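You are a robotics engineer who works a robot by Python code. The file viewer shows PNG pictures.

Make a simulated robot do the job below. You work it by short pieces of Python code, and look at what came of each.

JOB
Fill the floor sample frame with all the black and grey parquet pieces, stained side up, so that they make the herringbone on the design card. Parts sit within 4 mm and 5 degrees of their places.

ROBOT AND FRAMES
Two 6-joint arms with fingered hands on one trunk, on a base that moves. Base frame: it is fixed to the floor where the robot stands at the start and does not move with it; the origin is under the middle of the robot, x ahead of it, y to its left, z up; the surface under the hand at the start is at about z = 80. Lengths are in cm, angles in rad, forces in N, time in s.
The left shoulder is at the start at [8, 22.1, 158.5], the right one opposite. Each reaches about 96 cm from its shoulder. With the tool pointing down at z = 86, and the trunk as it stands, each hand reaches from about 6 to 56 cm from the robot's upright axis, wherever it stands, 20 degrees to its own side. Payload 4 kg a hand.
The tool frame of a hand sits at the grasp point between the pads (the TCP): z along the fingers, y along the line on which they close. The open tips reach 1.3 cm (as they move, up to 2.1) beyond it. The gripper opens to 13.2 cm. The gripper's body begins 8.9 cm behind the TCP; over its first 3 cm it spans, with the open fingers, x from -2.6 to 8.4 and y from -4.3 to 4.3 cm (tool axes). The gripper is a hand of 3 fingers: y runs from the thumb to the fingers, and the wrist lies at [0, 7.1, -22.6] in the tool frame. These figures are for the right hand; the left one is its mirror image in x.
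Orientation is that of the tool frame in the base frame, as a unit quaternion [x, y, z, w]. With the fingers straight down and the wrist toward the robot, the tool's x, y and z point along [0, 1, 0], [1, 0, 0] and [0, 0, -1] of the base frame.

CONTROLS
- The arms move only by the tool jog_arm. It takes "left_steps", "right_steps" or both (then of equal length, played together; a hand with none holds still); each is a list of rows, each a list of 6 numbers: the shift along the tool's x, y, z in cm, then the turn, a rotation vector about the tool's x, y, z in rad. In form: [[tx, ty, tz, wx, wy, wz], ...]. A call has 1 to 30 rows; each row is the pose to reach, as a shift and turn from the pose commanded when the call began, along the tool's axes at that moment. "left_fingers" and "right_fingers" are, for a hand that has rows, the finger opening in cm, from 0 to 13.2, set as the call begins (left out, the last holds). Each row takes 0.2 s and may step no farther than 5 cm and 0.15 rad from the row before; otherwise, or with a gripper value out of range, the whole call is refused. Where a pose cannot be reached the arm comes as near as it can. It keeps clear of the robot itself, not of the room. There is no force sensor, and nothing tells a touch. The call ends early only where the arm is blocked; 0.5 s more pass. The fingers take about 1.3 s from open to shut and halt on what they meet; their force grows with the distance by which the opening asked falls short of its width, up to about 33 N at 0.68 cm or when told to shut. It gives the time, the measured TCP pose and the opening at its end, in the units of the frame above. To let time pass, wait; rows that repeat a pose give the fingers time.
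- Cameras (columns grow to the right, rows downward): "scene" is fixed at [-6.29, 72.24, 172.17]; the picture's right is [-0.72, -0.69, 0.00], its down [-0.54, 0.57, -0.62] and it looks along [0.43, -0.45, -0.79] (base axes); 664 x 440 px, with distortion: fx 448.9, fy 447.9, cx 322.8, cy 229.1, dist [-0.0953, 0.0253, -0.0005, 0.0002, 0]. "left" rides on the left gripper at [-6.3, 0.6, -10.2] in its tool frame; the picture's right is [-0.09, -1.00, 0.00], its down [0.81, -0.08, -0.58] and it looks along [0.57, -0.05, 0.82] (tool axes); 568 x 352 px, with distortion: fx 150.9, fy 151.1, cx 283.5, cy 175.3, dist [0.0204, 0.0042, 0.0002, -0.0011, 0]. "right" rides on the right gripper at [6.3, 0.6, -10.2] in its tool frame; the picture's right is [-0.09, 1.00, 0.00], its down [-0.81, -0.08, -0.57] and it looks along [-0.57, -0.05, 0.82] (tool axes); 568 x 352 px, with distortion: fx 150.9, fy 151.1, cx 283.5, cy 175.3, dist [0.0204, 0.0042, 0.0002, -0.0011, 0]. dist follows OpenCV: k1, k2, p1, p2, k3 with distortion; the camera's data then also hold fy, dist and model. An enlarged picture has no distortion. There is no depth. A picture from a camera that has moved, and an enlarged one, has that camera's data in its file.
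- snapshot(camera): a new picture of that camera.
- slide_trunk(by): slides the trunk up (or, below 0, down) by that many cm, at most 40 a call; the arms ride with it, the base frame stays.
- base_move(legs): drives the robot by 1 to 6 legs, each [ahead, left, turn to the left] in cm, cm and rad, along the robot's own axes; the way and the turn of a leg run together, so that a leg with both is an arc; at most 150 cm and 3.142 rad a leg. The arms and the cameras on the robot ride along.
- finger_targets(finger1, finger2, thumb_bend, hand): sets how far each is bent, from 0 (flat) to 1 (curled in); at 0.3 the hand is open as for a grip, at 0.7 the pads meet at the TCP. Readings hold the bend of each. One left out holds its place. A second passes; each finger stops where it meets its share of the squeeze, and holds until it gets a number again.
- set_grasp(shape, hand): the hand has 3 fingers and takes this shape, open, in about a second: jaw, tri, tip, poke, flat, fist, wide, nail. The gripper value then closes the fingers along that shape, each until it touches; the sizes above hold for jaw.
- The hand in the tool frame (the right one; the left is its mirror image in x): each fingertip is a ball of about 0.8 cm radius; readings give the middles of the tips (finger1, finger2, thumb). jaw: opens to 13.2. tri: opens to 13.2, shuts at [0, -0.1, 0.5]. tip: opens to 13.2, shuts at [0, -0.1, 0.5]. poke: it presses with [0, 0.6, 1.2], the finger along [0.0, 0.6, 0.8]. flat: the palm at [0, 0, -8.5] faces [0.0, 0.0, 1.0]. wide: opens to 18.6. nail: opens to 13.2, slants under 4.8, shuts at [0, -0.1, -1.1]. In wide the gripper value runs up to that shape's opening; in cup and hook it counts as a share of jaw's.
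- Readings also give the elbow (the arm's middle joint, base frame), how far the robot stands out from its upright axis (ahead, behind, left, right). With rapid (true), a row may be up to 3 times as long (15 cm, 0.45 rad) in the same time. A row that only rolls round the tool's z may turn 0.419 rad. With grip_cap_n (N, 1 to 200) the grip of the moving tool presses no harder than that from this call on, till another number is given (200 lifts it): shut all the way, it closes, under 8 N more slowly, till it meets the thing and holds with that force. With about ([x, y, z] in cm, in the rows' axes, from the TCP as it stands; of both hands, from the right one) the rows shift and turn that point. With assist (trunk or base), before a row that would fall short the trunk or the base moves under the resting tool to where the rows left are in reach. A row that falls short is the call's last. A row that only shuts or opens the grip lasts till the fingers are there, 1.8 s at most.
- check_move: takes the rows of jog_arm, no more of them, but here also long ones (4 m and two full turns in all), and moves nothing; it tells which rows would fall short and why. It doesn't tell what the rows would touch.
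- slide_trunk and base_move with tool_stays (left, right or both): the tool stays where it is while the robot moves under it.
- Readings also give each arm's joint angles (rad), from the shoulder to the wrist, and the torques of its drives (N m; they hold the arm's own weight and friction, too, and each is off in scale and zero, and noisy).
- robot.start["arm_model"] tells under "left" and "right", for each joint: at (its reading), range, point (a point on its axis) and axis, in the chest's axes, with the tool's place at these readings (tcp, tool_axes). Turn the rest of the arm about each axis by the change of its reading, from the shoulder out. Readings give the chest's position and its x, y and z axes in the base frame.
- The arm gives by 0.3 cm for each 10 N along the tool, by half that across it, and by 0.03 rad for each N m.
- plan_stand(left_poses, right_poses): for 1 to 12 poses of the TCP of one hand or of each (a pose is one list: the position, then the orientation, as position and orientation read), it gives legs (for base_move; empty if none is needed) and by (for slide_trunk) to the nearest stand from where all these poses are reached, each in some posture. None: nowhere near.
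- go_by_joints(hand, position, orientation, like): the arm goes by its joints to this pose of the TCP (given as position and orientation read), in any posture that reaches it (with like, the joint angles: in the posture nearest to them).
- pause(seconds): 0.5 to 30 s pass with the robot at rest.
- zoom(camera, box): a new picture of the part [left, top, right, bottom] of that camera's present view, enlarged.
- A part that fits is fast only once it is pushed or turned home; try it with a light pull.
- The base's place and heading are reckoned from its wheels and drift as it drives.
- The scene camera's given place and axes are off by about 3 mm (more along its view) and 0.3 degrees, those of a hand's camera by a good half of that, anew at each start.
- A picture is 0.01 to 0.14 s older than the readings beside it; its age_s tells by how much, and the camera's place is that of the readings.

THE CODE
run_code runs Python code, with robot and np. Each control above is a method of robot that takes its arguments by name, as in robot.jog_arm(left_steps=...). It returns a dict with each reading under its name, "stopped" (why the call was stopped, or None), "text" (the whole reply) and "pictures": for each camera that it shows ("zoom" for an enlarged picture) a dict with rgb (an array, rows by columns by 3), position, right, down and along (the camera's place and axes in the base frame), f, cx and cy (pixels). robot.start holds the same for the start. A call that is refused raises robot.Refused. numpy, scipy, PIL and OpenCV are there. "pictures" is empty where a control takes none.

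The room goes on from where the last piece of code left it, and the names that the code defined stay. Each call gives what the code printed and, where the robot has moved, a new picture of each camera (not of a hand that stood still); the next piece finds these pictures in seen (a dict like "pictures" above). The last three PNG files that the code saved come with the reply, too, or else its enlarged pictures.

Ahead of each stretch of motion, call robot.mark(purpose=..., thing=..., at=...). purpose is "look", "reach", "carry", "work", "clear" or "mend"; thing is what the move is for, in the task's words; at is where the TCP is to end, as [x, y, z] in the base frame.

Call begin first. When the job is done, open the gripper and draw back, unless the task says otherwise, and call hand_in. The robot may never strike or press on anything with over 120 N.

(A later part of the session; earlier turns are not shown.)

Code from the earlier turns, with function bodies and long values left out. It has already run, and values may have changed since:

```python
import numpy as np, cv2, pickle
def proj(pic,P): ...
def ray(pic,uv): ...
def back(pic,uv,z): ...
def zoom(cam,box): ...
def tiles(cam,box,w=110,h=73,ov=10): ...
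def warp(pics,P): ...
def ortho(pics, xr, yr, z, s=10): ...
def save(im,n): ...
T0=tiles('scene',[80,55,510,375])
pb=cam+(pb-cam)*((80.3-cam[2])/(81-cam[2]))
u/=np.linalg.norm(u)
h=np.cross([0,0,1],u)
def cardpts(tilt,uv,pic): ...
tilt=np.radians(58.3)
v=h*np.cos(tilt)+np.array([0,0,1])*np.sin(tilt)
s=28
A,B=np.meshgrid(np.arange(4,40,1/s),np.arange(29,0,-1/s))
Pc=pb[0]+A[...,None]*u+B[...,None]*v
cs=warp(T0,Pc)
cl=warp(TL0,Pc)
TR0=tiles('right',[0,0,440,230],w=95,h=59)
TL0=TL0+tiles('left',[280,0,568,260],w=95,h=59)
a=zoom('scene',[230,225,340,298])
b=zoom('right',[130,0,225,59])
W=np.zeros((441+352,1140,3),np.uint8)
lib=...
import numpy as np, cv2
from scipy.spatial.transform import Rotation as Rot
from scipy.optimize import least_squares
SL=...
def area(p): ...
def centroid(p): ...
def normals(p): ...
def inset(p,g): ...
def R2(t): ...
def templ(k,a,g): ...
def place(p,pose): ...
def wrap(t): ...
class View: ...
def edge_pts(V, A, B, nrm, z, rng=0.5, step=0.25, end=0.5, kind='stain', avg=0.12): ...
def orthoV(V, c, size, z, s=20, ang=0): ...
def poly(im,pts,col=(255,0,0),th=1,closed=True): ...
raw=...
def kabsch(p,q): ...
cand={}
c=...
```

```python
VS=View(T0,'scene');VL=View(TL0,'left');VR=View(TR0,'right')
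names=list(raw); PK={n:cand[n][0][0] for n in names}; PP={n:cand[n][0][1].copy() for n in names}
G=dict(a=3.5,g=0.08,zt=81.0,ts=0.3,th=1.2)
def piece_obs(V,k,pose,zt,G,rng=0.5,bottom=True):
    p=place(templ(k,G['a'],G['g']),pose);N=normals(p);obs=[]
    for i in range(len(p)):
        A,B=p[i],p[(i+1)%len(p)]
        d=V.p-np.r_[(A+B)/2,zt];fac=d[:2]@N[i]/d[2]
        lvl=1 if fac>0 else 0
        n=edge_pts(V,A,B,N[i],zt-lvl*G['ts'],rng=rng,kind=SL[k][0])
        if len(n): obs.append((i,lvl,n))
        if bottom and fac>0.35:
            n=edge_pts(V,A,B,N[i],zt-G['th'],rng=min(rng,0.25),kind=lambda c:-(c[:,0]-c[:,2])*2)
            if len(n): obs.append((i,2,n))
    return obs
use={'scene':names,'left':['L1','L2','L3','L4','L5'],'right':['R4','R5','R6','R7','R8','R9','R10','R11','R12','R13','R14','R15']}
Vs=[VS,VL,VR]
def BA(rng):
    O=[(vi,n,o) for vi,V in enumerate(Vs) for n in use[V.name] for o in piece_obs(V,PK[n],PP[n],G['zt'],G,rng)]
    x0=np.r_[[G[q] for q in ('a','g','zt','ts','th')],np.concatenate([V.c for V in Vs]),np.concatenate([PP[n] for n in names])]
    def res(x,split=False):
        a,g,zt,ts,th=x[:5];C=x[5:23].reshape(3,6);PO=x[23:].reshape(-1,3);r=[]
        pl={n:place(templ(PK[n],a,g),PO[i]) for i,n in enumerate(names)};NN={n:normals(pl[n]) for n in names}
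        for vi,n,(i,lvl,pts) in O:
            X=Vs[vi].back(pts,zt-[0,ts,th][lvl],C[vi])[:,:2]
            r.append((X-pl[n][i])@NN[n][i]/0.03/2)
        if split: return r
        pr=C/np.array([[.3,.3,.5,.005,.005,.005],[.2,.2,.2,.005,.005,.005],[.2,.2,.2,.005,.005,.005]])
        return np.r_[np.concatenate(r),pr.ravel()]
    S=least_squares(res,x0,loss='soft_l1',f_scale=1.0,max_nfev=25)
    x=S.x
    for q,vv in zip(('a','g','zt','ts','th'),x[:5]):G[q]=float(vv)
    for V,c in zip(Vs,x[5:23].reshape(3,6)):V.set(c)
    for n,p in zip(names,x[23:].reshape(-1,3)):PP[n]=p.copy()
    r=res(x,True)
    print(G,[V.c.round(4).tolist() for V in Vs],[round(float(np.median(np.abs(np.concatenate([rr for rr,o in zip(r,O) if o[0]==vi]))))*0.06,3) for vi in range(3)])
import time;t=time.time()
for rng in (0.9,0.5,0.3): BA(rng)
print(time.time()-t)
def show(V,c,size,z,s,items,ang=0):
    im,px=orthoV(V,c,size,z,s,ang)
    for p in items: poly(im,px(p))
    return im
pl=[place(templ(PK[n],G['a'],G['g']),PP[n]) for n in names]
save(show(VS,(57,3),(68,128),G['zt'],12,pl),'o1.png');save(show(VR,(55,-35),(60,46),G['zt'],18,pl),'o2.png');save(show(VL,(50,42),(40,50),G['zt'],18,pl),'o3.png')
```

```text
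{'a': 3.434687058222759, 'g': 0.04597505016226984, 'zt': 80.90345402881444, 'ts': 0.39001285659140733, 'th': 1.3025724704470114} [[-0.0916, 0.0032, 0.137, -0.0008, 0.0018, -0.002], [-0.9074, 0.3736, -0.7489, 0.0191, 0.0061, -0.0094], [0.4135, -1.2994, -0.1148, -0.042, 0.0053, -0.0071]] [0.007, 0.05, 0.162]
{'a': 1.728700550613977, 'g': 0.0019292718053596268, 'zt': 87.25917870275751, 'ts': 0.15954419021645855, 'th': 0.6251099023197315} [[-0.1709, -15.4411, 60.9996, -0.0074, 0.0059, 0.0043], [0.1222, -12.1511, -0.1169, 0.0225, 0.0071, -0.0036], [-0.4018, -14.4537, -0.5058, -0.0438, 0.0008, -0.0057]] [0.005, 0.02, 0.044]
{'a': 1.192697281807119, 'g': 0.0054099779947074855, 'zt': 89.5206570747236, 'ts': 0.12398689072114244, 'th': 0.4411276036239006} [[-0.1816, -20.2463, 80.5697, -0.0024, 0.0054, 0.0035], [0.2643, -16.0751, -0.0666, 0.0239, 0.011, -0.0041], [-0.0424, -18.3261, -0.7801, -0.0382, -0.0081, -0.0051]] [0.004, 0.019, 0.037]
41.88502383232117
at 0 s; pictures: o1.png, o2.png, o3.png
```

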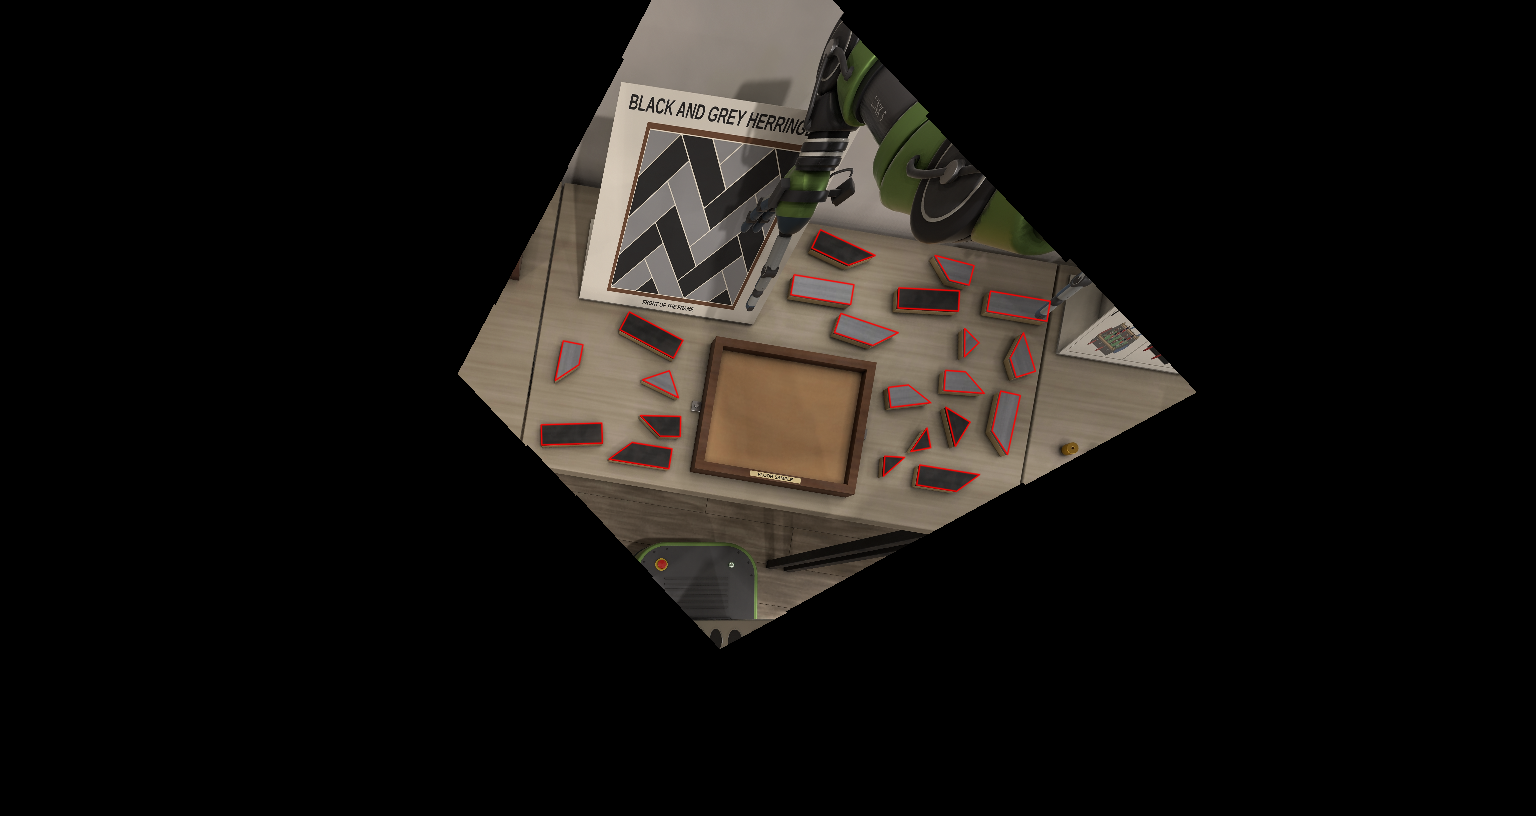

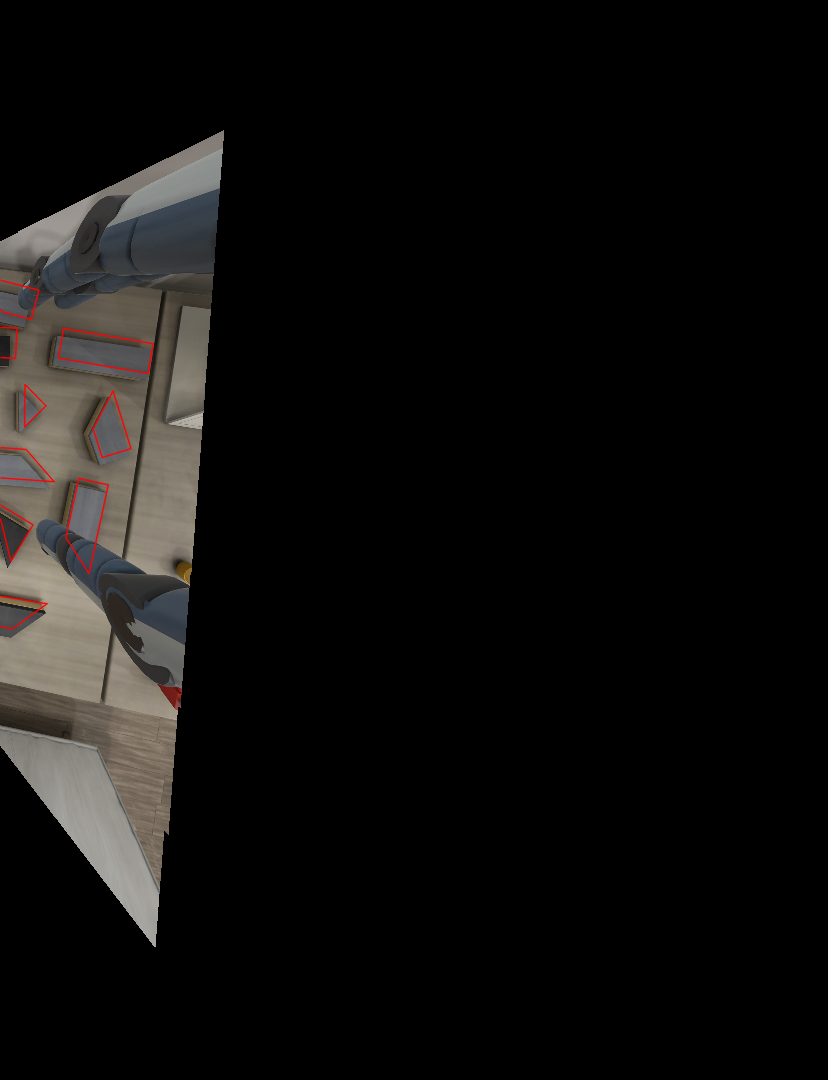

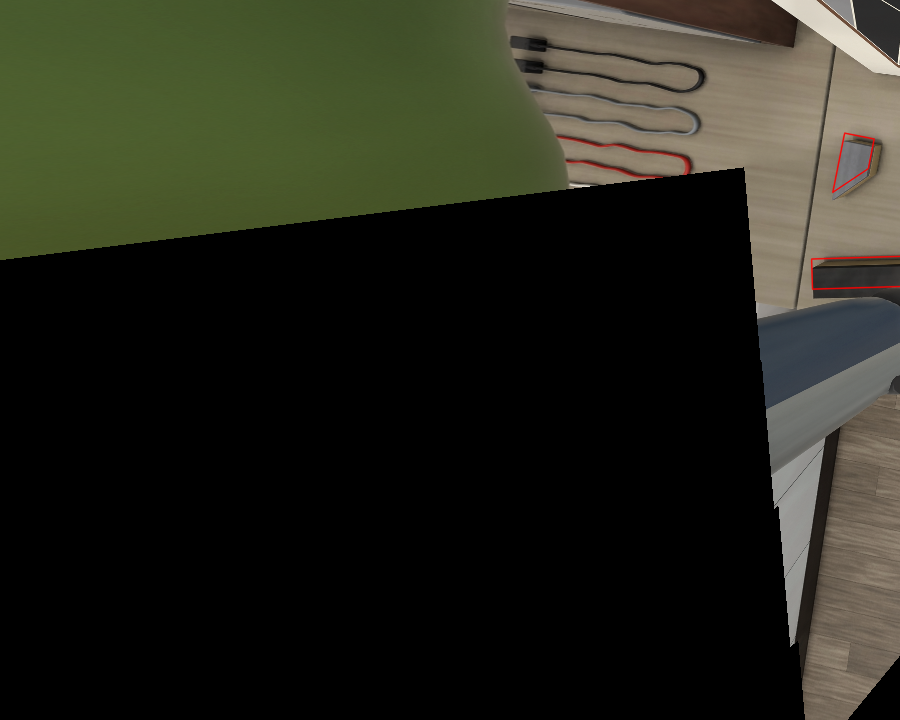

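```python
VS=View(T0,'scene');VL=View(TL0,'left');VR=View(TR0,'right');Vs=[VS,VL,VR]
def tri(c1,P1,c2,P2):
    d1=P1-c1;d2=P2-c2;t=np.linalg.lstsq(np.c_[d1,-d2],c2-c1,rcond=None)[0];return (c1+d1*t[0]+c2+d2*t[1])/2,np.linalg.norm(c1+d1*t[0]-c2-d2*t[1])
S_=lambda c,r:np.array([95-r/10,75-c/10,81.]);Rr=lambda c,r:np.array([90-r/14,-c/14,81.]);Ll=lambda c,r:np.array([80-r/14,70-c/14,81.])
for a_,b_ in [((961,206),(276,244)),((1106,212),(480,254)),((1152,335),(547,426)),((1098,583),(472,774)),((1289,403),(737,520))]: print(tri(VS.p,S_(*a_),VR.p,Rr(*b_)))
for a_,b_ in [((317,268),(364,194)),((139,433),(119,422)),((346,431),(410,419))]: print(tri(VS.p,S_(*a_),VL.p,Ll(*b_)))
zt0=82.6;k_=(VS.p[2]-zt0)/(VS.p[2]-81)
PP={n:np.r_[VS.p[:2]+(cand[n][0][1][:2]-VS.p[:2])*k_,cand[n][0][1][2]] for n in names}
G=dict(a=3.435*k_,g=0.046,zt=zt0,ts=0.38,th=1.25)
def BA(rng):
    O=[(vi,n,o) for vi,V in enumerate(Vs) for n in use[V.name] for o in piece_obs(V,PK[n],PP[n],G['zt'],G,rng)]
    x0=np.r_[[G[q] for q in ('a','g','zt','ts','th')],np.concatenate([V.c for V in Vs]),np.concatenate([PP[n] for n in names])]
    def res(x,split=False):
        a,g,zt,ts,th=x[:5];C=x[5:23].reshape(3,6);PO=x[23:].reshape(-1,3);r=[]
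        pl={n:place(templ(PK[n],a,g),PO[i]) for i,n in enumerate(names)};NN={n:normals(pl[n]) for n in names}
        cp=[Vs[i].pose(C[i]) for i in range(3)]
        for vi,n,(i,lvl,pts) in O:
            p,R=cp[vi];d=np.c_[pts,np.ones(len(pts))]@R.T
            X=(p+d*((zt-[0,ts,th][lvl]-p[2])/d[:,2])[:,None])[:,:2]
            r.append((X-pl[n][i])@NN[n][i]/0.06*3.37/a)
        if split: return r
        pr=C/np.array([[.3,.3,.5,.005,.005,.005],[.2,.2,.2,.005,.005,.005],[.2,.2,.2,.005,.005,.005]])
        return np.r_[np.concatenate(r),pr.ravel()]
    S=least_squares(res,x0,loss='cauchy',f_scale=1.0,max_nfev=25,x_scale='jac')
    x=S.x
    for q,vv in zip(('a','g','zt','ts','th'),x[:5]):G[q]=float(vv)
    for V,c in zip(Vs,x[5:23].reshape(3,6)):V.set(c)
    for n,p in zip(names,x[23:].reshape(-1,3)):PP[n]=p.copy()
    r=res(x,True)
    print(G,[V.c.round(4).tolist() for V in Vs],[round(float(np.median(np.abs(np.concatenate([rr for rr,o in zip(r,O) if o[0]==vi]))))*0.06,3) for vi in range(3)])
for rng in (0.9,0.5,0.3): BA(rng)
pl=[place(templ(PK[n],G['a'],G['g']),PP[n]) for n in names]
save(show(VS,(57,3),(68,128),G['zt'],12,pl),'o1.png');save(show(VR,(55,-35),(60,46),G['zt'],18,pl),'o2.png');save(show(VL,(50,42),(40,50),G['zt'],18,pl),'o3.png')
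```

```text
(array([ 72.57756598, -19.70342737,  82.34002539]), np.float64(1.0646025058895672))
(array([ 71.49743935, -33.28444983,  83.11196831]), np.float64(0.9455282451170365))
(array([ 59.83838985, -37.74268519,  83.16690537]), np.float64(0.35738900034244636))
(array([ 36.0528405 , -33.22306979,  82.36789457]), np.float64(0.04138031369647686))
(array([ 53.37022795, -50.93907335,  82.91675102]), np.float64(0.37404145025433333))
(array([66.50925288, 43.49686358, 82.18333647]), np.float64(1.2558736984195102))
(array([50.57027424, 60.93037352, 81.82343207]), np.float64(1.1878333844106406))
(array([50.83535416, 40.41555507, 81.97631535]), np.float64(1.0626966706985452))
{'a': 3.3769191779908603, 'g': 0.04437556320927296, 'zt': 82.51588321949697, 'ts': 0.37194109203301906, 'th': 1.27543510069907} [[-0.0177, -0.0477, 0.0409, -0.0017, 0.001, -0.0033], [-0.5663, 0.702, -0.5559, -0.0037, -0.0007, -0.001], [0.4864, 0.0993, -1.1399, 0.0016, 0.0024, 0.002]] [0.006, 0.006, 0.01]
{'a': 3.3947659504806977, 'g': 0.04048685144125797, 'zt': 81.5341220122827, 'ts': 0.34896860985343964, 'th': 1.2624440268098516} [[0.1424, 0.0497, -0.031, -0.0065, 0.0049, -0.0025], [-0.1158, 0.0076, -0.0706, -0.0017, -0.003, 0.0003], [-0.0438, -0.065, 0.0152, -0.0027, 0.0001, 0.0001]] [0.005, 0.005, 0.003]
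{'a': 3.3946978259118885, 'g': 0.040478531398712575, 'zt': 81.53359146940684, 'ts': 0.34905141007984886, 'th': 1.2624938701454131} [[0.1436, 0.0494, -0.0306, -0.0065, 0.0048, -0.0025], [-0.1167, 0.0081, -0.0708, -0.0017, -0.003, 0.0003], [-0.044, -0.0652, 0.0157, -0.0026, 0.0001, 0.0001]] [0.005, 0.005, 0.003]
at 0 s; pictures: o1.png, o2.png, o3.png
```

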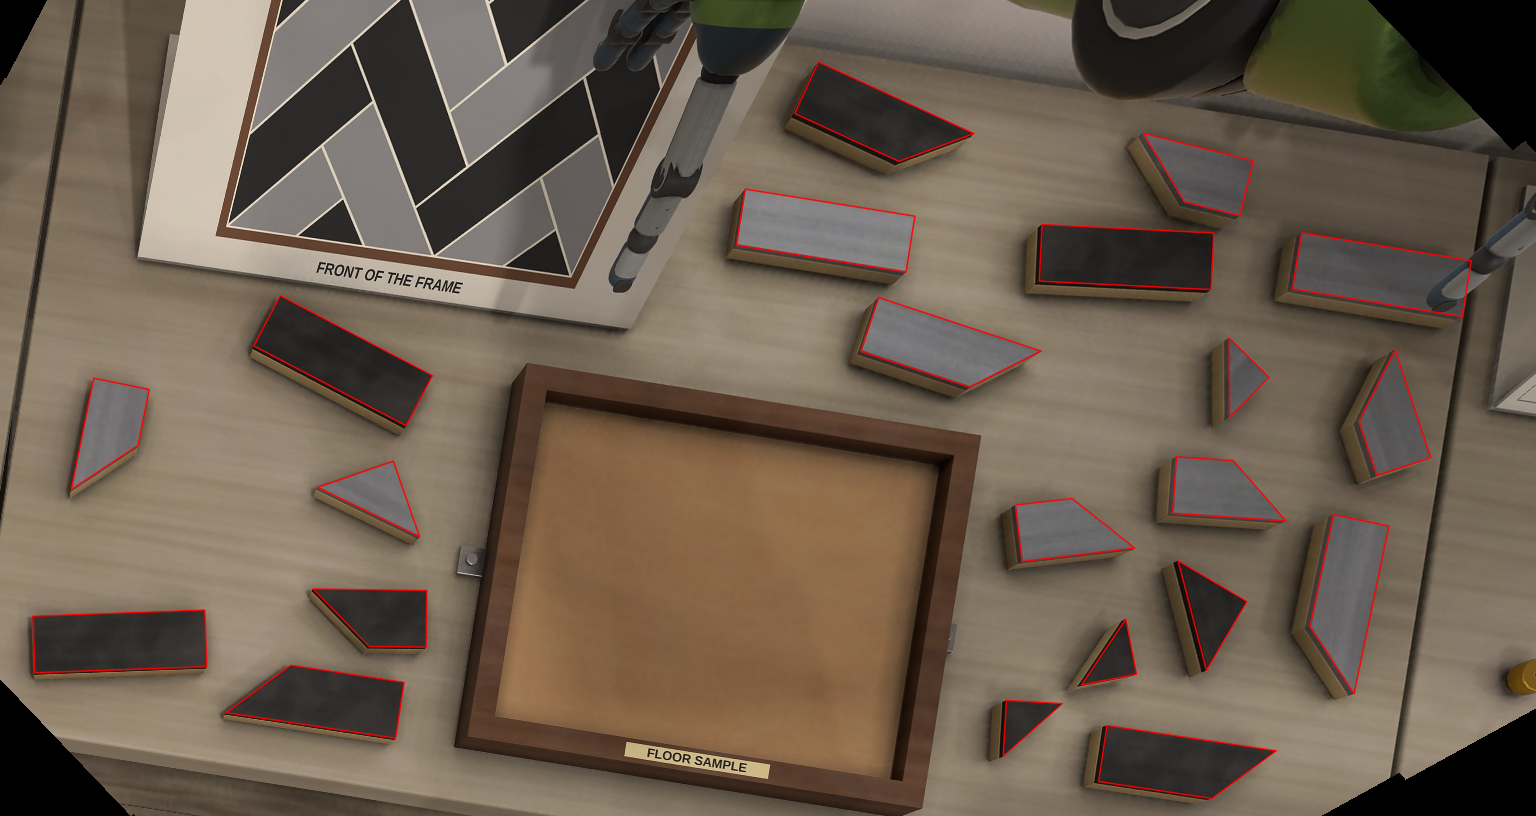

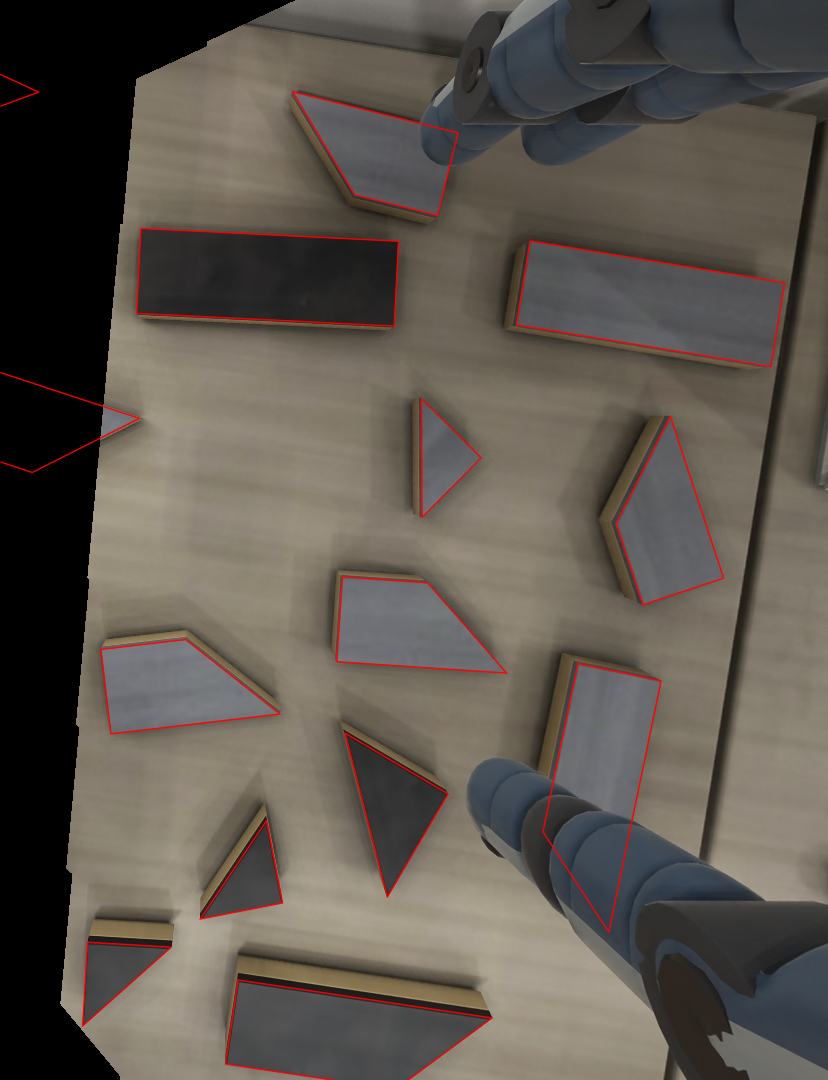

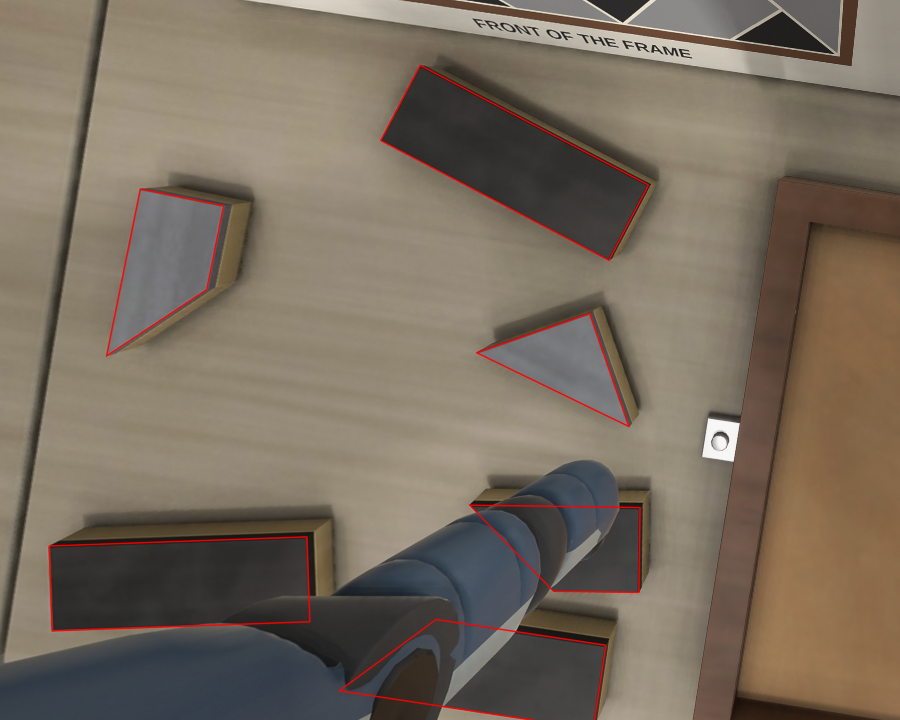

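```python
# initial frame from picture o1 (z=81.53): inner top corners
def o1(c,r): return np.array([57+34-r/12,3+64-c/12])
ci=np.array([o1(547,391),o1(954,455),o1(902,781),o1(496,717)]);print(ci,np.linalg.norm(np.roll(ci,-1,0)-ci,axis=1))
zr=82.1
ci2=VS.p[:2]+(ci-VS.p[:2])*(VS.p[2]-zr)/(VS.p[2]-G['zt'])
F=dict(x=ci2.mean(0)[0],y=ci2.mean(0)[1],t=np.radians(-99.0),W=34.2,H=27.4,zr=zr,zf=80.8,rw=2.0)
def rect(W,H): return np.array([(-W/2,-H/2),(W/2,-H/2),(W/2,H/2),(-W/2,H/2)])
def frame_polys(F):
    po=(F['x'],F['y'],F['t']);return place(rect(F['W'],F['H']),po),place(rect(F['W']+2*F['rw'],F['H']+2*F['rw']),po)
def frame_obs(V,F,rng):
    pi_,po=frame_polys(F);N=normals(pi_);obs=[]
    for i in range(4):
        A,B=pi_[i],pi_[(i+1)%4];d=V.p-np.r_[(A+B)/2,F['zr']];fac=-d[:2]@N[i]/d[2]
        if fac>0.25:
            obs.append((i,'in','zr',edge_pts(V,A,B,N[i],F['zr'],rng=rng,kind=lambda c:c.mean(1)*2,end=1.5)))
            obs.append((i,'in','zf',edge_pts(V,A,B,N[i],F['zf'],rng=rng,kind='dn',end=1.5)))
        elif fac<0: obs.append((i,'in','zr',edge_pts(V,A,B,N[i],F['zr'],rng=rng,kind='dn',end=1.5)))
        A,B=po[i],po[(i+1)%4];d=V.p-np.r_[(A+B)/2,F['zr']];fac=d[:2]@N[i]/d[2]
        if fac<0: obs.append((i,'out','zr',edge_pts(V,A,B,N[i],F['zr'],rng=rng,kind='up',end=1.5)))
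        elif fac>0.25: obs.append((i,'out','zr',edge_pts(V,A,B,N[i],F['zr'],rng=rng,kind=lambda c:-c.mean(1)*2,end=1.5)))
    return [o for o in obs if len(o[3])>3]
keys=list(F)
for rng in (0.7,0.35,0.25):
    O=[(V,o) for V in (VS,VL) for o in frame_obs(V,F,rng)]
    def res(x,split=False):
        f=dict(zip(keys,x));P=dict(zip(('in','out'),frame_polys(f)));N=normals(P['in'])
        r=[(V.back(n,f[lv])[:,:2]-P[w][i])@N[i]/0.02 for V,(i,w,lv,n) in O]
        return r if split else np.concatenate(r)
    S=least_squares(res,[F[k] for k in keys],loss='cauchy',x_scale='jac');F=dict(zip(keys,map(float,S.x)));print({k:round(v,3) for k,v in F.items()})
for (V,(i,w,lv,n)),r in zip(O,res(S.x,True)): print(V.name,i,w,lv,len(n),np.median(r*0.02).round(3),np.median(np.abs(r*0.02)).round(3))
save(show(VS,(F['x'],F['y']),(36,42),F['zr'],25,frame_polys(F),ang=F['t']+np.pi/2),'o1.png')
save(show(VL,(F['x'],F['y']),(36,42),F['zr'],25,frame_polys(F),ang=F['t']+np.pi/2),'o2.png')
print(10*G['a'],8*G['a'])
```

```text
[[ 58.41666667  21.41666667]
 [ 53.08333333 -12.5       ]
 [ 25.91666667  -8.16666667]
 [ 31.25        25.66666667]] [34.33343447 27.51009916 34.25111515 27.49709581]
{'x': 41.722, 'y': 7.353, 't': -1.729, 'W': 34.021, 'H': 27.24, 'zr': 82.482, 'zf': 81.184, 'rw': 1.963}
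{'x': 41.722, 'y': 7.352, 't': -1.729, 'W': 34.021, 'H': 27.242, 'zr': 82.481, 'zf': 81.183, 'rw': 1.963}
{'x': 41.722, 'y': 7.352, 't': -1.729, 'W': 34.021, 'H': 27.242, 'zr': 82.481, 'zf': 81.183, 'rw': 1.963}
scene 0 in zr 124 -0.001 0.005
scene 0 out zr 140 0.0 0.004
scene 1 in zr 97 0.002 0.005
scene 1 in zf 97 -0.007 0.011
scene 1 out zr 112 -0.004 0.007
scene 2 in zr 125 0.002 0.013
scene 2 in zf 125 -0.011 0.011
scene 2 out zr 140 0.009 0.013
scene 3 in zr 92 0.001 0.004
scene 3 out zr 113 -0.007 0.007
left 0 in zr 47 -0.005 0.006
left 0 in zf 53 0.017 0.017
left 0 out zr 51 -0.029 0.029
left 3 out zr 111 0.005 0.005
33.946978259118886 27.157582607295108
at 0 s; pictures: o1.png, o2.png
```

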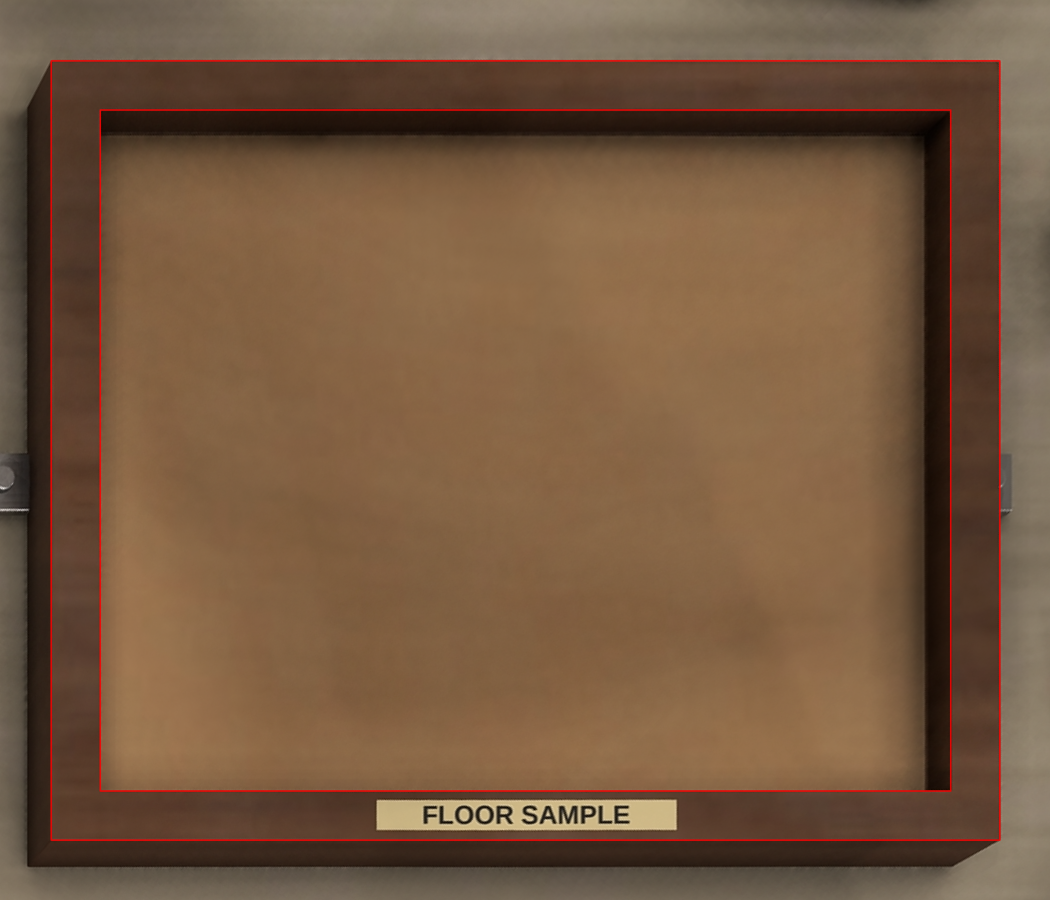

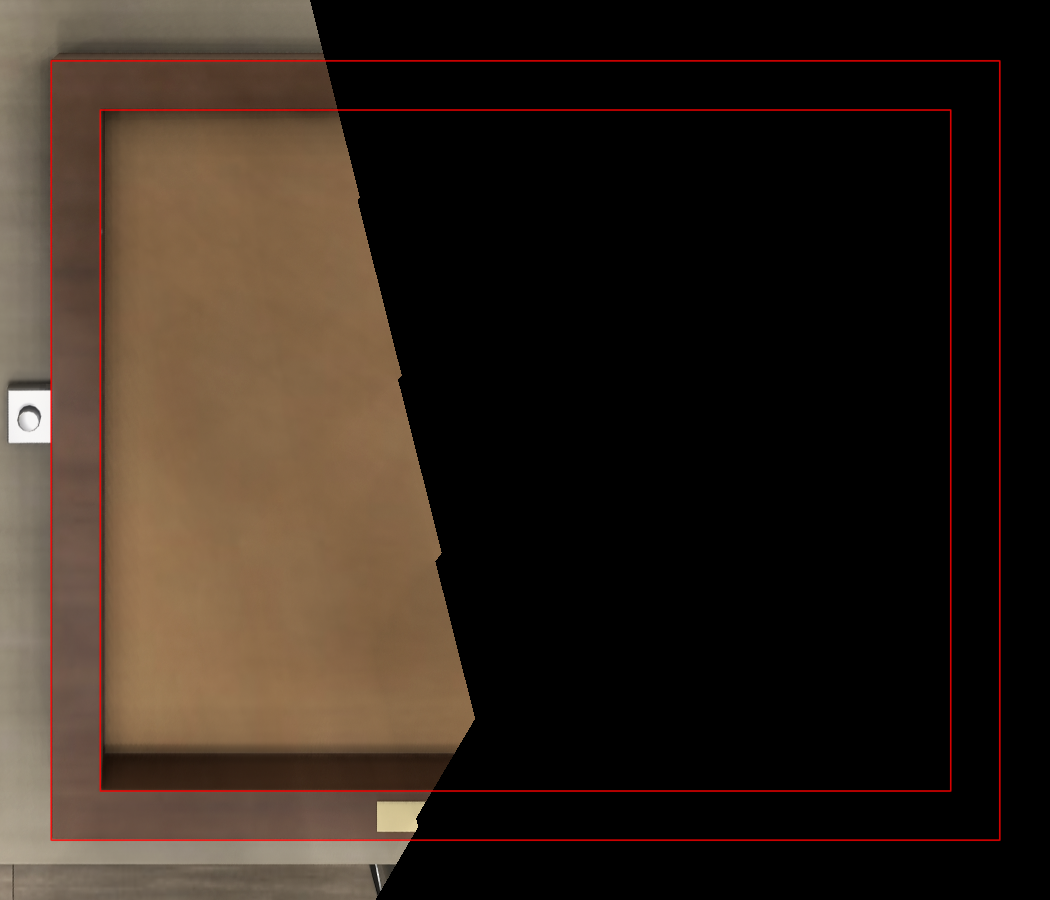

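```python
lib2=r'''
class Arm:
    def __init__(s,m,name):
        s.name=name;s.at=np.array(m['at']);s.rg=np.array(m['range']);s.pt=np.array(m['point']);ax=np.array(m['axis']);n=np.linalg.norm(ax,axis=1)
        s.ax=ax/np.where(n>0,n,1)[:,None];s.tcp=np.array(m['tcp']);M=np.array(m['tool_axes']).T;U,_,Vt=np.linalg.svd(M);s.Rt=U@Vt;s.idx=[0,1,3,4,5,6]
        s.K=[np.array([[0,-a[2],a[1]],[a[2],0,-a[0]],[-a[1],a[0],0]]) for a in s.ax]
    def fk(s,q):
        R=np.eye(3);t=np.zeros(3);P=[];A=[]
        for i in s.idx:
            P.append(R@s.pt[i]+t);A.append(R@s.ax[i]);d=q[i]-s.at[i];K=s.K[i]
            Ri=np.eye(3)+np.sin(d)*K+(1-np.cos(d))*K@K
            t=t+R@(s.pt[i]-Ri@s.pt[i]);R=R@Ri
        return R@s.tcp+t,R@s.Rt,np.array(P),np.array(A)
    def ik(s,p,R,q0,it=40):
        q=np.array(q0,float)
        for _ in range(it):
            pp,RR,P,A=s.fk(q);e=np.r_[(p-pp)/30,Rot.from_matrix(R@RR.T).as_rotvec()];n=np.linalg.norm(e)
            if n<2e-4: return q,True
            J=np.r_[np.cross(A,pp-P).T/30,A.T];dq=np.linalg.solve(J.T@J+np.eye(6)*(1e-5+0.02*n*n),J.T@e)
            m=np.abs(dq).max()
            q[s.idx]+=dq*min(1,0.5/m)
        return q,False
    def margin(s,q): return np.minimum(q-s.rg[:,0],s.rg[:,1]-q)[s.idx].min()
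def Rdown(psi):
    # tool z down, tool y at heading psi
    y=np.array([np.cos(psi),np.sin(psi),0]);z=np.array([0,0,-1.]);return np.c_[np.cross(y,z),y,z]
def yaw_of(R): return np.arctan2(R[1,1],R[0,1])
'''
open('lib2.py','w').write(lib2);exec(lib2)
ARM={h_:Arm(robot.start['arm_model'][h_],h_) for h_ in ('left','right')}
CH=np.array(robot.start['chest position']);CA=np.array(robot.start['chest axes']).T
for h_ in ARM:
    q=robot.start[h_+'_joint angles'];p,R,P,A=ARM[h_].fk(q);print(CA@p+CH,robot.start[h_+'_position'],(CA@R).round(3).tolist(),np.linalg.norm(P[2]-P[1]),np.linalg.norm(P[4]-P[2]))
def slot_pose(k):
    c=centroid(np.array(SL[k][1],float))*G['a']-np.array([5,4])*G['a']
    return np.r_[R2(F['t'])@c+[F['x'],F['y']],F['t']]
def yawscan(h_,xy,z,dz):
    a=ARM[h_];out={}
    c=CH+[0,0,dz];p=CA.T@(np.r_[xy,z]-c)
    # start with the wrist toward the robot
    q0=np.array([0,0.6,0,1.0,0,-0.8,0]);
    sh=CA@a.pt[0]+c;hd=np.arctan2(xy[1]-sh[1],xy[0]-sh[0]);q0[0]=hd*(1 if h_=='left' else -1)
    q0[6]=np.pi
    res={}
    for sg in (1,-1):
        q=a.at.copy();q[0]=q0[0]
        s_=''
        for d in range(0,360,15):
            q2,ok=a.ik(p,CA.T@Rdown(np.radians(sg*d)),q)
            if ok:q=q2
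            res[sg*d]=(ok,q.copy())
    return res
for dz in (-15,-30):
  for xy in [(42,7),(70,-28),(32,-20)]:
    r=yawscan('right',xy,83,dz);print(dz,xy)
    for d in range(-180,181,30): print('  ',d,r[d][0],r[d][1].round(2),round(ARM['right'].margin(r[d][1]),2))
```

```text
[61.78472665 25.79494161 98.94745925] [62.19, 25.68, 98.5] [[0.001, 1.0, 0.003], [1.0, -0.001, -0.0], [-0.0, 0.003, -1.0]] 37.69153883831224 34.40428016250059
[ 60.43620804 -30.24670739  98.93131027] [60.88, -30.47, 98.62] [[-0.0, 1.0, 0.002], [1.0, 0.0, 0.001], [0.001, 0.002, -1.0]] 37.68495455748886 34.41566212994259
-15 (42, 7)
   -180 True [-0.82  0.04  0.    1.62 -0.53 -1.19  4.04] -1.04
   -150 True [-0.74 -0.01  0.    1.68 -0.16 -0.99  3.4 ] -0.4
   -120 True [-0.64 -0.    0.    1.67  0.3  -1.03  2.67] 0.34
   -90 True [-0.57  0.06  0.    1.59  0.6  -1.29  2.08] 0.72
   -60 True [-0.55  0.16  0.    1.47  0.7  -1.6   1.63] 0.4
   -30 True [-0.56  0.26  0.    1.34  0.64 -1.9   1.21] 0.11
   0 True [-0.61  0.34  0.    1.22  0.45 -2.12  0.74] -0.11
   30 True [-0.68  0.39  0.    1.16  0.13 -2.23  0.2 ] -0.22
   60 True [-0.75  0.38  0.    1.17 -0.24 -2.21 -0.37] -0.2
   90 True [-0.81  0.32  0.    1.25 -0.52 -2.06 -0.89] -0.05
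   120 True [-0.85  0.23  0.    1.38 -0.68 -1.81 -1.34] 0.19
   150 True [-0.86  0.13  0.    1.51 -0.69 -1.51 -1.76] 0.5
   180 True [-0.82  0.04  0.    1.62 -0.53 -1.19 -2.24] 0.76
-15 (70, -28)
   -180 True [ 0.11  0.51  0.    0.95  0.1  -0.78  2.99] 0.02
   -150 True [ 0.17  0.57  0.    0.86  0.54 -0.93  2.23] 0.77
   -120 True [ 0.2   0.73  0.    0.58  0.73 -1.16  1.64] 0.54
   -90 False [ 0.1   0.73  0.    0.61 -0.1  -2.03 -0.15] -0.02
   -60 False [ 0.1   0.73  0.    0.61 -0.1  -2.03 -0.15] -0.02
   -30 False [ 0.1   0.73  0.    0.61 -0.1  -2.03 -0.15] -0.02
   0 False [ 0.1   0.73  0.    0.61 -0.1  -2.03 -0.15] -0.02
   30 False [ 0.1   0.73  0.    0.61 -0.1  -2.03 -0.15] -0.02
   60 False [ 0.1   0.73  0.    0.61 -0.1  -2.03 -0.15] -0.02
   90 False [ 0.1   0.73  0.    0.61 -0.1  -2.03 -0.15] -0.02
   120 True [-0.    0.65  0.    0.71 -0.68 -1.08 -1.85] 0.68
   150 True [ 0.04  0.54  0.    0.91 -0.4  -0.85 -2.49] 0.51
   180 True [ 0.11  0.51  0.    0.95  0.1  -0.78 -3.3 ] -0.29
-15 (32, -20)
   -180 True [-0.12 -0.57  0.    2.12 -0.1  -0.86  3.29] -0.29
   -150 True [ 0.09 -0.54  0.    2.11  0.45 -1.01  2.4 ] 0.46
   -120 True [ 0.2  -0.46  0.    2.06  0.67 -1.39  1.84] 0.5
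   -90 True [ 0.21 -0.36  0.    1.99  0.69 -1.75  1.45] 0.26
   -60 True [ 0.15 -0.27  0.    1.93  0.6  -2.05  1.07] -0.04
   -30 True [ 0.05 -0.21  0.    1.87  0.39 -2.27  0.63] -0.26
   0 True [-0.06 -0.19  0.    1.85  0.06 -2.36  0.09] -0.36
   30 True [-0.18 -0.2   0.    1.86 -0.3  -2.31 -0.47] -0.3
   60 True [-0.29 -0.25  0.    1.91 -0.55 -2.13 -0.95] -0.12
   90 True [-0.36 -0.33  0.    1.97 -0.68 -1.85 -1.34] 0.15
   120 True [-0.38 -0.43  0.    2.04 -0.69 -1.51 -1.71] 0.5
   150 True [-0.3  -0.52  0.    2.1  -0.55 -1.12 -2.19] 0.47
   180 True [-0.12 -0.57  0.    2.12 -0.1  -0.86 -2.99] 0.01
-30 (42, 7)
   -180 True [-0.82  0.11  0.    1.98 -0.49 -1.57  3.83] -0.83
   -150 True [-0.74  0.07  0.    2.03 -0.14 -1.42  3.33] -0.33
   -120 True [-0.64  0.08  0.    2.02  0.26 -1.45  2.79] 0.21
   -90 True [-0.57  0.14  0.    1.95  0.57 -1.65  2.32] 0.36
   -60 True [-0.55  0.22  0.    1.83  0.75 -1.92  1.91] 0.08
   -30 True [-0.56  0.31  0.    1.71  0.79 -2.22  1.52] -0.21
   0 True [-0.61  0.38  0.    1.6   0.65 -2.48  1.03] -0.47
   30 True [-0.68  0.42  0.    1.55  0.21 -2.65  0.31] -0.64
   60 True [-0.75  0.41  0.    1.56 -0.38 -2.61 -0.56] -0.61
   90 True [-0.81  0.36  0.    1.63 -0.72 -2.4  -1.2 ] -0.4
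   120 True [-0.85  0.29  0.    1.75 -0.8  -2.13 -1.65] -0.12
   150 True [-0.86  0.2   0.    1.87 -0.71 -1.83 -2.03] 0.17
   180 True [-0.82  0.11  0.    1.98 -0.49 -1.57 -2.45] 0.44
-30 (70, -28)
   -180 True [ 0.11  0.52  0.    1.39  0.07 -1.21  3.03] -0.03
   -150 True [ 0.17  0.56  0.    1.32  0.44 -1.33  2.46] 0.54
   -120 True [ 0.2   0.65  0.    1.16  0.66 -1.56  1.97] 0.45
   -90 True [ 0.21  0.78  0.    0.93  0.7  -1.81  1.5 ] 0.2
   -60 True [ 0.18  0.94  0.    0.62  0.57 -1.99  0.99] 0.02
   -30 False [ 0.1   0.73  0.    0.61 -0.1  -2.03 -0.15] -0.02
   0 False [ 0.1   0.73  0.    0.61 -0.1  -2.03 -0.15] -0.02
   30 True [ 0.04  1.12  0.    0.26 -0.38 -1.97 -0.6 ] 0.04
   60 True [-0.    0.88  0.    0.74 -0.64 -1.94 -1.18] 0.07
   90 True [-0.02  0.73  0.    1.02 -0.71 -1.72 -1.67] 0.29
   120 True [-0.    0.61  0.    1.23 -0.59 -1.47 -2.14] 0.54
   150 True [ 0.04  0.54  0.    1.36 -0.32 -1.27 -2.67] 0.34
   180 True [ 0.11  0.52  0.    1.39  0.07 -1.21 -3.25] -0.25
-30 (32, -20)
   -180 True [-0.12 -0.52  0.    2.54 -0.08 -1.32  3.25] -0.25
   -150 True [ 0.09 -0.49  0.    2.52  0.38 -1.44  2.6 ] 0.04
   -120 True [ 0.2  -0.39  0.    2.46  0.67 -1.76  2.13] 0.1
   -90 True [ 0.21 -0.28  0.    2.38  0.81 -2.1   1.79] -0.09
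   -60 True [ 0.15 -0.19  0.    2.3   0.84 -2.4   1.46] -0.4
   -30 True [ 0.05 -0.12  0.    2.24  0.69 -2.66  1.  ] -0.66
   0 True [-0.06 -0.1   0.    2.22  0.13 -2.81  0.17] -0.81
   30 True [-0.18 -0.11  0.    2.23 -0.57 -2.73 -0.8 ] -0.72
   60 True [-0.29 -0.16  0.    2.28 -0.82 -2.49 -1.34] -0.48
   90 True [-0.36 -0.25  0.    2.36 -0.84 -2.2  -1.69] -0.19
   120 True [-0.38 -0.36  0.    2.44 -0.73 -1.87 -2.02] 0.13
   150 True [-0.3  -0.46  0.    2.51 -0.49 -1.53 -2.43] 0.06
   180 True [-0.12 -0.52  0.    2.54 -0.08 -1.32 -3.03] -0.03
at 0 s; pictures: none, as the robot has not moved
```

```python
def grasps(k):
    # list of (centre in template frame, heading of tool y in template frame, width)
    p=templ(k,G['a'],G['g']);N=normals(p);E=np.linalg.norm(np.roll(p,-1,0)-p,axis=1);i=int(np.argmax(E));n=-N[i]
    lo=p[i]@n;hi=(p@n).max();t=np.array([-n[1],n[0]]);hd=np.arctan2(n[1],n[0])
    if len(p)==3:
        hi2=hi-0.87
        return [(n*(lo+hi2)/2,hd,hi2-lo)]
    c=n*(lo+hi)/2
    return [(c,hd,hi-lo),(c,hd+np.pi,hi-lo)]
def gpose(pose,g): return R2(pose[2])@g[0]+pose[:2],pose[2]+g[1]
def solve(h_,xyz,psi,dz,R=None):
    a=ARM[h_];c=CH+[0,0,dz];p=CA.T@(np.asarray(xyz)-c);sh=CA@a.pt[0]+c
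    R=Rdown(psi) if R is None else R
    w=np.asarray(xyz)+R@np.array([0,7.1,-22.6]);hd=np.arctan2(w[1]-sh[1],w[0]-sh[0]);rel=wrap(psi-hd);sg=1 if h_=='left' else -1
    q=np.array([hd*sg,0.3,0,1.3,-0.6*np.sin(rel)*(-sg),-1.5,rel*sg]);
    q,ok=a.ik(p,CA.T@R,q,60)
    q[6]=wrap(q[6])
    m=a.margin(q) if ok and q[3]>0.3 else -9
    return q,m,rel,hd
DZ=[0,-5,-10,-15,-20,-25,-30,-35,-40]
def dzs(h_,xy,psi,zs=(82.7,88)):
    s_='';
    for dz in DZ:
        rs=[solve(h_,np.r_[xy,z],psi,dz) for z in zs];m=min(r[1] for r in rs)
        s_+='#' if m>0.12 else ('+' if m>0.03 else '.')
    return s_,round(np.degrees(rs[0][2]))
print(DZ)
for n in names:
    h_='left' if n[0]=='L' else 'right'
    for gi,g in enumerate(grasps(PK[n])):
        xy,psi=gpose(PP[n],g);print(n,gi,xy.round(1),round(np.degrees(wrap(psi))),dzs(h_,xy,psi))
for k in SL:
    for gi,g in enumerate(grasps(k)):
        xy,psi=gpose(slot_pose(k),g);print(k,SL[k][0],gi,xy.round(1),round(np.degrees(wrap(psi))),'L',dzs('left',xy,psi),'R',dzs('right',xy,psi))
```

```text
[0, -5, -10, -15, -20, -25, -30, -35, -40]
L1 0 [61.  38.4] -28 ('.........', -40)
L1 1 [61.  38.4] 152 ('.########', 130)
L2 0 [55.4 57.6] -101 ('..#######', -133)
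L2 1 [55.4 57.6] 79 ('.........', 38)
L3 0 [50.1 35.5] -26 ('.+.......', -38)
L4 0 [39.5 35.2] 179 ('#######+.', 151)
L4 1 [39.5 35.2] -1 ('.........', -19)
L5 0 [37.6 57.1] 2 ('.+.......', -42)
L5 1 [37.6 57.1] -178 ('########+', 125)
L6 0 [32.8 39.7] -9 ('+........', -36)
L6 1 [32.8 39.7] 171 ('######++.', 125)
R1 0 [81.2 -5.7] 155 ('.......##', 139)
R1 1 [81.2 -5.7] -25 ('.........', -34)
R2 0 [71.8 -1.8] -9 ('.........', -24)
R2 1 [71.8 -1.8] 171 ('...######', 150)
R3 0 [ 62.1 -11.2] 162 ('.########', 146)
R3 1 [ 62.1 -11.2] -18 ('.........', -26)
R4 0 [ 69.6 -26.8] -3 ('.........', 1)
R4 1 [ 69.6 -26.8] 177 ('.........', -178)
R5 0 [ 76.2 -33.3] 166 ('.........', 175)
R5 1 [ 76.2 -33.3] -14 ('.........', -4)
R6 0 [ 68.1 -48.1] -9 ('.........', 13)
R6 1 [ 68.1 -48.1] 171 ('...####++', -164)
R7 0 [ 59.6 -36.6] -90 ('..##+....', -67)
R8 0 [ 55.7 -48.8] 108 ('.########', 132)
R8 1 [ 55.7 -48.8] -72 ('.........', -38)
R9 0 [ 50.4 -34.5] -4 ('.........', 11)
R9 1 [ 50.4 -34.5] 176 ('####++++.', -165)
R10 0 [ 41.8 -45.2] 78 ('######+..', 103)
R10 1 [ 41.8 -45.2] -102 ('##+......', -59)
R11 0 [ 47.  -21.5] 7 ('.........', 5)
R11 1 [ 47.  -21.5] -173 ('++.......', -173)
R12 0 [ 40.2 -34.2] -76 ('#........', -46)
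R13 0 [ 36.  -25.9] -124 ('######...', -102)
R14 0 [ 31.1 -18.2] 42 ('.........', 25)
R15 0 [ 27.4 -30.8] 171 ('####+....', -156)
R15 1 [ 27.4 -30.8] -9 ('.........', 12)
1 g 0 [55.5 20.3] 36 L ('.........', 33) R ('.........', -5)
2 k 0 [51.2 18.8] 36 L ('.........', 35) R ('.........', -7)
2 k 1 [51.2 18.8] -144 L ('########+', -133) R ('.+++.....', 172)
3 g 0 [44.5 19.9] 36 L ('+........', 33) R ('.........', -11)
3 g 1 [44.5 19.9] -144 L ('#######+.', -132) R ('.####++++', 165)
4 k 0 [37.8 20.9] 36 L ('+........', 31) R ('.........', -17)
4 k 1 [37.8 20.9] -144 L ('######+..', -131) R ('########+', 158)
5 g 0 [32.5 20.1] -144 L ('#####+...', -126) R ('#########', 152)
5 g 1 [32.5 20.1] 36 L ('+........', 32) R ('.........', -21)
6 k 0 [30.6 16. ] -9 L ('.........', 5) R ('##+......', -60)
7 g 0 [33.1 13. ] 126 L ('#####+...', 135) R ('##+......', 63)
7 g 1 [33.1 13. ] -54 L ('.........', -27) R ('######+..', -99)
8 k 0 [38.9 11.2] -54 L ('+........', -29) R ('#####+...', -92)
8 k 1 [38.9 11.2] 126 L ('#######+.', 137) R ('###+.....', 71)
9 g 0 [45.6 10.2] -54 L ('+........', -31) R ('.####+...', -86)
9 g 1 [45.6 10.2] 126 L ('########.', 137) R ('.###+....', 77)
10 k 0 [51.4  8.4] -54 L ('.+.......', -32) R ('..###+...', -81)
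10 k 1 [51.4  8.4] 126 L ('########+', 137) R ('..###+...', 83)
11 g 0 [53.9  5.4] 171 L ('###++++..', -167) R ('#########', 135)
12 g 0 [52.   1.3] 36 L ('.#+......', 54) R ('.........', 7)
12 g 1 [52.   1.3] -144 L ('#######+.', -111) R ('#+++.....', -171)
13 k 0 [47.4 -0.4] 36 L ('.#+......', 58) R ('.........', 6)
13 k 1 [47.4 -0.4] -144 L ('######+..', -106) R ('+++......', -171)
14 g 0 [40.7  0.6] 36 L ('##+......', 60) R ('+........', 1)
14 g 1 [40.7  0.6] -144 L ('######+..', -100) R ('.........', -178)
15 k 0 [33.9  1.7] 36 L ('##+......', 63) R ('.........', -5)
15 k 1 [33.9  1.7] -144 L ('#####+...', -94) R ('++.......', 172)
16 g 0 [29.3 -0. ] -144 L ('####+....', -85) R ('###+++...', 167)
16 g 1 [29.3 -0. ] 36 L ('###......', 70) R ('.........', -8)
17 k 0 [27.4 -4.1] -9 L ('+........', 37) R ('+........', -41)
18 g 0 [31.8 -5.8] -54 L ('.........', -4) R ('###+.....', -74)
18 g 1 [31.8 -5.8] 126 L ('.........', 174) R ('####.....', 78)
19 k 0 [38.5 -6.8] -54 L ('.........', -9) R ('###......', -69)
19 k 1 [38.5 -6.8] 126 L ('###+++...', 167) R ('####+....', 88)
20 g 0 [45.2 -7.9] -54 L ('.........', -13) R ('##+......', -65)
20 g 1 [45.2 -7.9] 126 L ('######+++', 162) R ('#####+...', 95)
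21 k 0 [50.8 -9.2] -54 L ('.........', -16) R ('##+......', -62)
at 0 s; pictures: none, as the robot has not moved
```

```python
lib3=r'''
def aik(h_,p,R,chest,hd0):
    # analytic IK, vectorised; p (...,3), R (...,3,3), chest (...,3), base heading hd0
    sg=1 if h_=='left' else -1
    c,s=np.cos(hd0),np.sin(hd0)
    w=p+R@np.array([0,7.06,-22.57])-chest
    wx=c*w[...,0]+s*w[...,1]-7.6;wy=-s*w[...,0]+c*w[...,1]-sg*22.08;wz=w[...,2]+0.3
    hd=np.arctan2(wy,wx);r=np.hypot(wx,wy);D=np.hypot(r,wz);L1,L2=37.69,34.41
    cb=(D*D-L1*L1-L2*L2)/(2*L1*L2);b=np.arccos(np.clip(cb,-1,1))
    up=np.arctan2(wz,r)-np.arctan2(L2*np.sin(b),L1+L2*np.cos(b))
    q1=up+1.4663;q3=b+0.2114;ph=q1+q3-1.5673;H=hd+hd0
    f=np.stack([np.cos(H)*np.cos(ph),np.sin(H)*np.cos(ph),np.sin(ph)],-1);l=np.stack([-np.sin(H),np.cos(H),0*H],-1);u=np.cross(f,l)
    a=R@np.array([0,-0.6381,0.77])
    q5=-np.arccos(np.clip((a*f).sum(-1),-1,1));ro=np.arctan2((a*l).sum(-1),-(a*u).sum(-1))
    l2=l*np.cos(ro)[...,None]+u*np.sin(ro)[...,None];tx=R[...,:,0]
    q6=np.arctan2((np.cross(l2,tx)*a).sum(-1),(l2*tx).sum(-1))
    q=np.stack([hd*sg,q1,0*q1,q3,-ro*sg,q5,-q6*sg],-1)
    rg=ARM[h_].rg;m=np.minimum(q-rg[:,0],rg[:,1]-q)[...,[0,1,3,4,5,6]].min(-1)
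    m=np.minimum(m,np.where(cb>1,-(cb-1)*5-0.3,b-0.25))
    el=np.stack([np.cos(H)*L1*np.cos(up)+c*7.6-s*sg*22.08,np.sin(H)*L1*np.cos(up)+s*7.6+c*sg*22.08,L1*np.sin(up)],-1)+chest
    return q,m,el
'''
open('lib3.py','w').write(lib3);exec(lib3)
for h_ in ARM:
    print(aik(h_,np.array(robot.start[h_+'_position']),Rot.from_quat(robot.start[h_+'_orientation']).as_matrix(),CH,0.),robot.start[h_+'_joint angles'])
    print(aik(h_,np.array([42,7,83.]),Rdown(2.1),CH+[0,0,-15],0.)[0].round(2),solve(h_,[42,7,83],2.1,-15)[0].round(2))
```

```text
(array([ 0.05687254,  0.83405918,  0.        ,  0.39202758, -0.04003148,
       -1.92473423, -0.05663491]), np.float64(-0.06937241938042807), array([ 38.43556465,  23.88826172, 136.35694664])) [0.059, 0.791, 0.0, 0.489, -0.042, -1.974, -0.063]
[-0.29 -0.18 -0.    1.85  0.49 -1.18  2.32] [-0.29 -0.17  0.    1.84  0.5  -1.17  2.31]
(array([ 0.13996727,  0.74704835,  0.        ,  0.56451869, -0.09948961,
       -2.00166473, -0.14870928]), np.float64(0.005465268460933093), array([ 36.15686046, -25.95570731, 133.79900352])) [0.138, 0.728, 0.0, 0.607, -0.098, -2.025, -0.15]
[-0.86  0.22  0.    1.4  -0.67 -1.82 -1.35] [-0.85  0.23  0.    1.38 -0.68 -1.81 -1.34]
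at 0 s; pictures: none, as the robot has not moved
```

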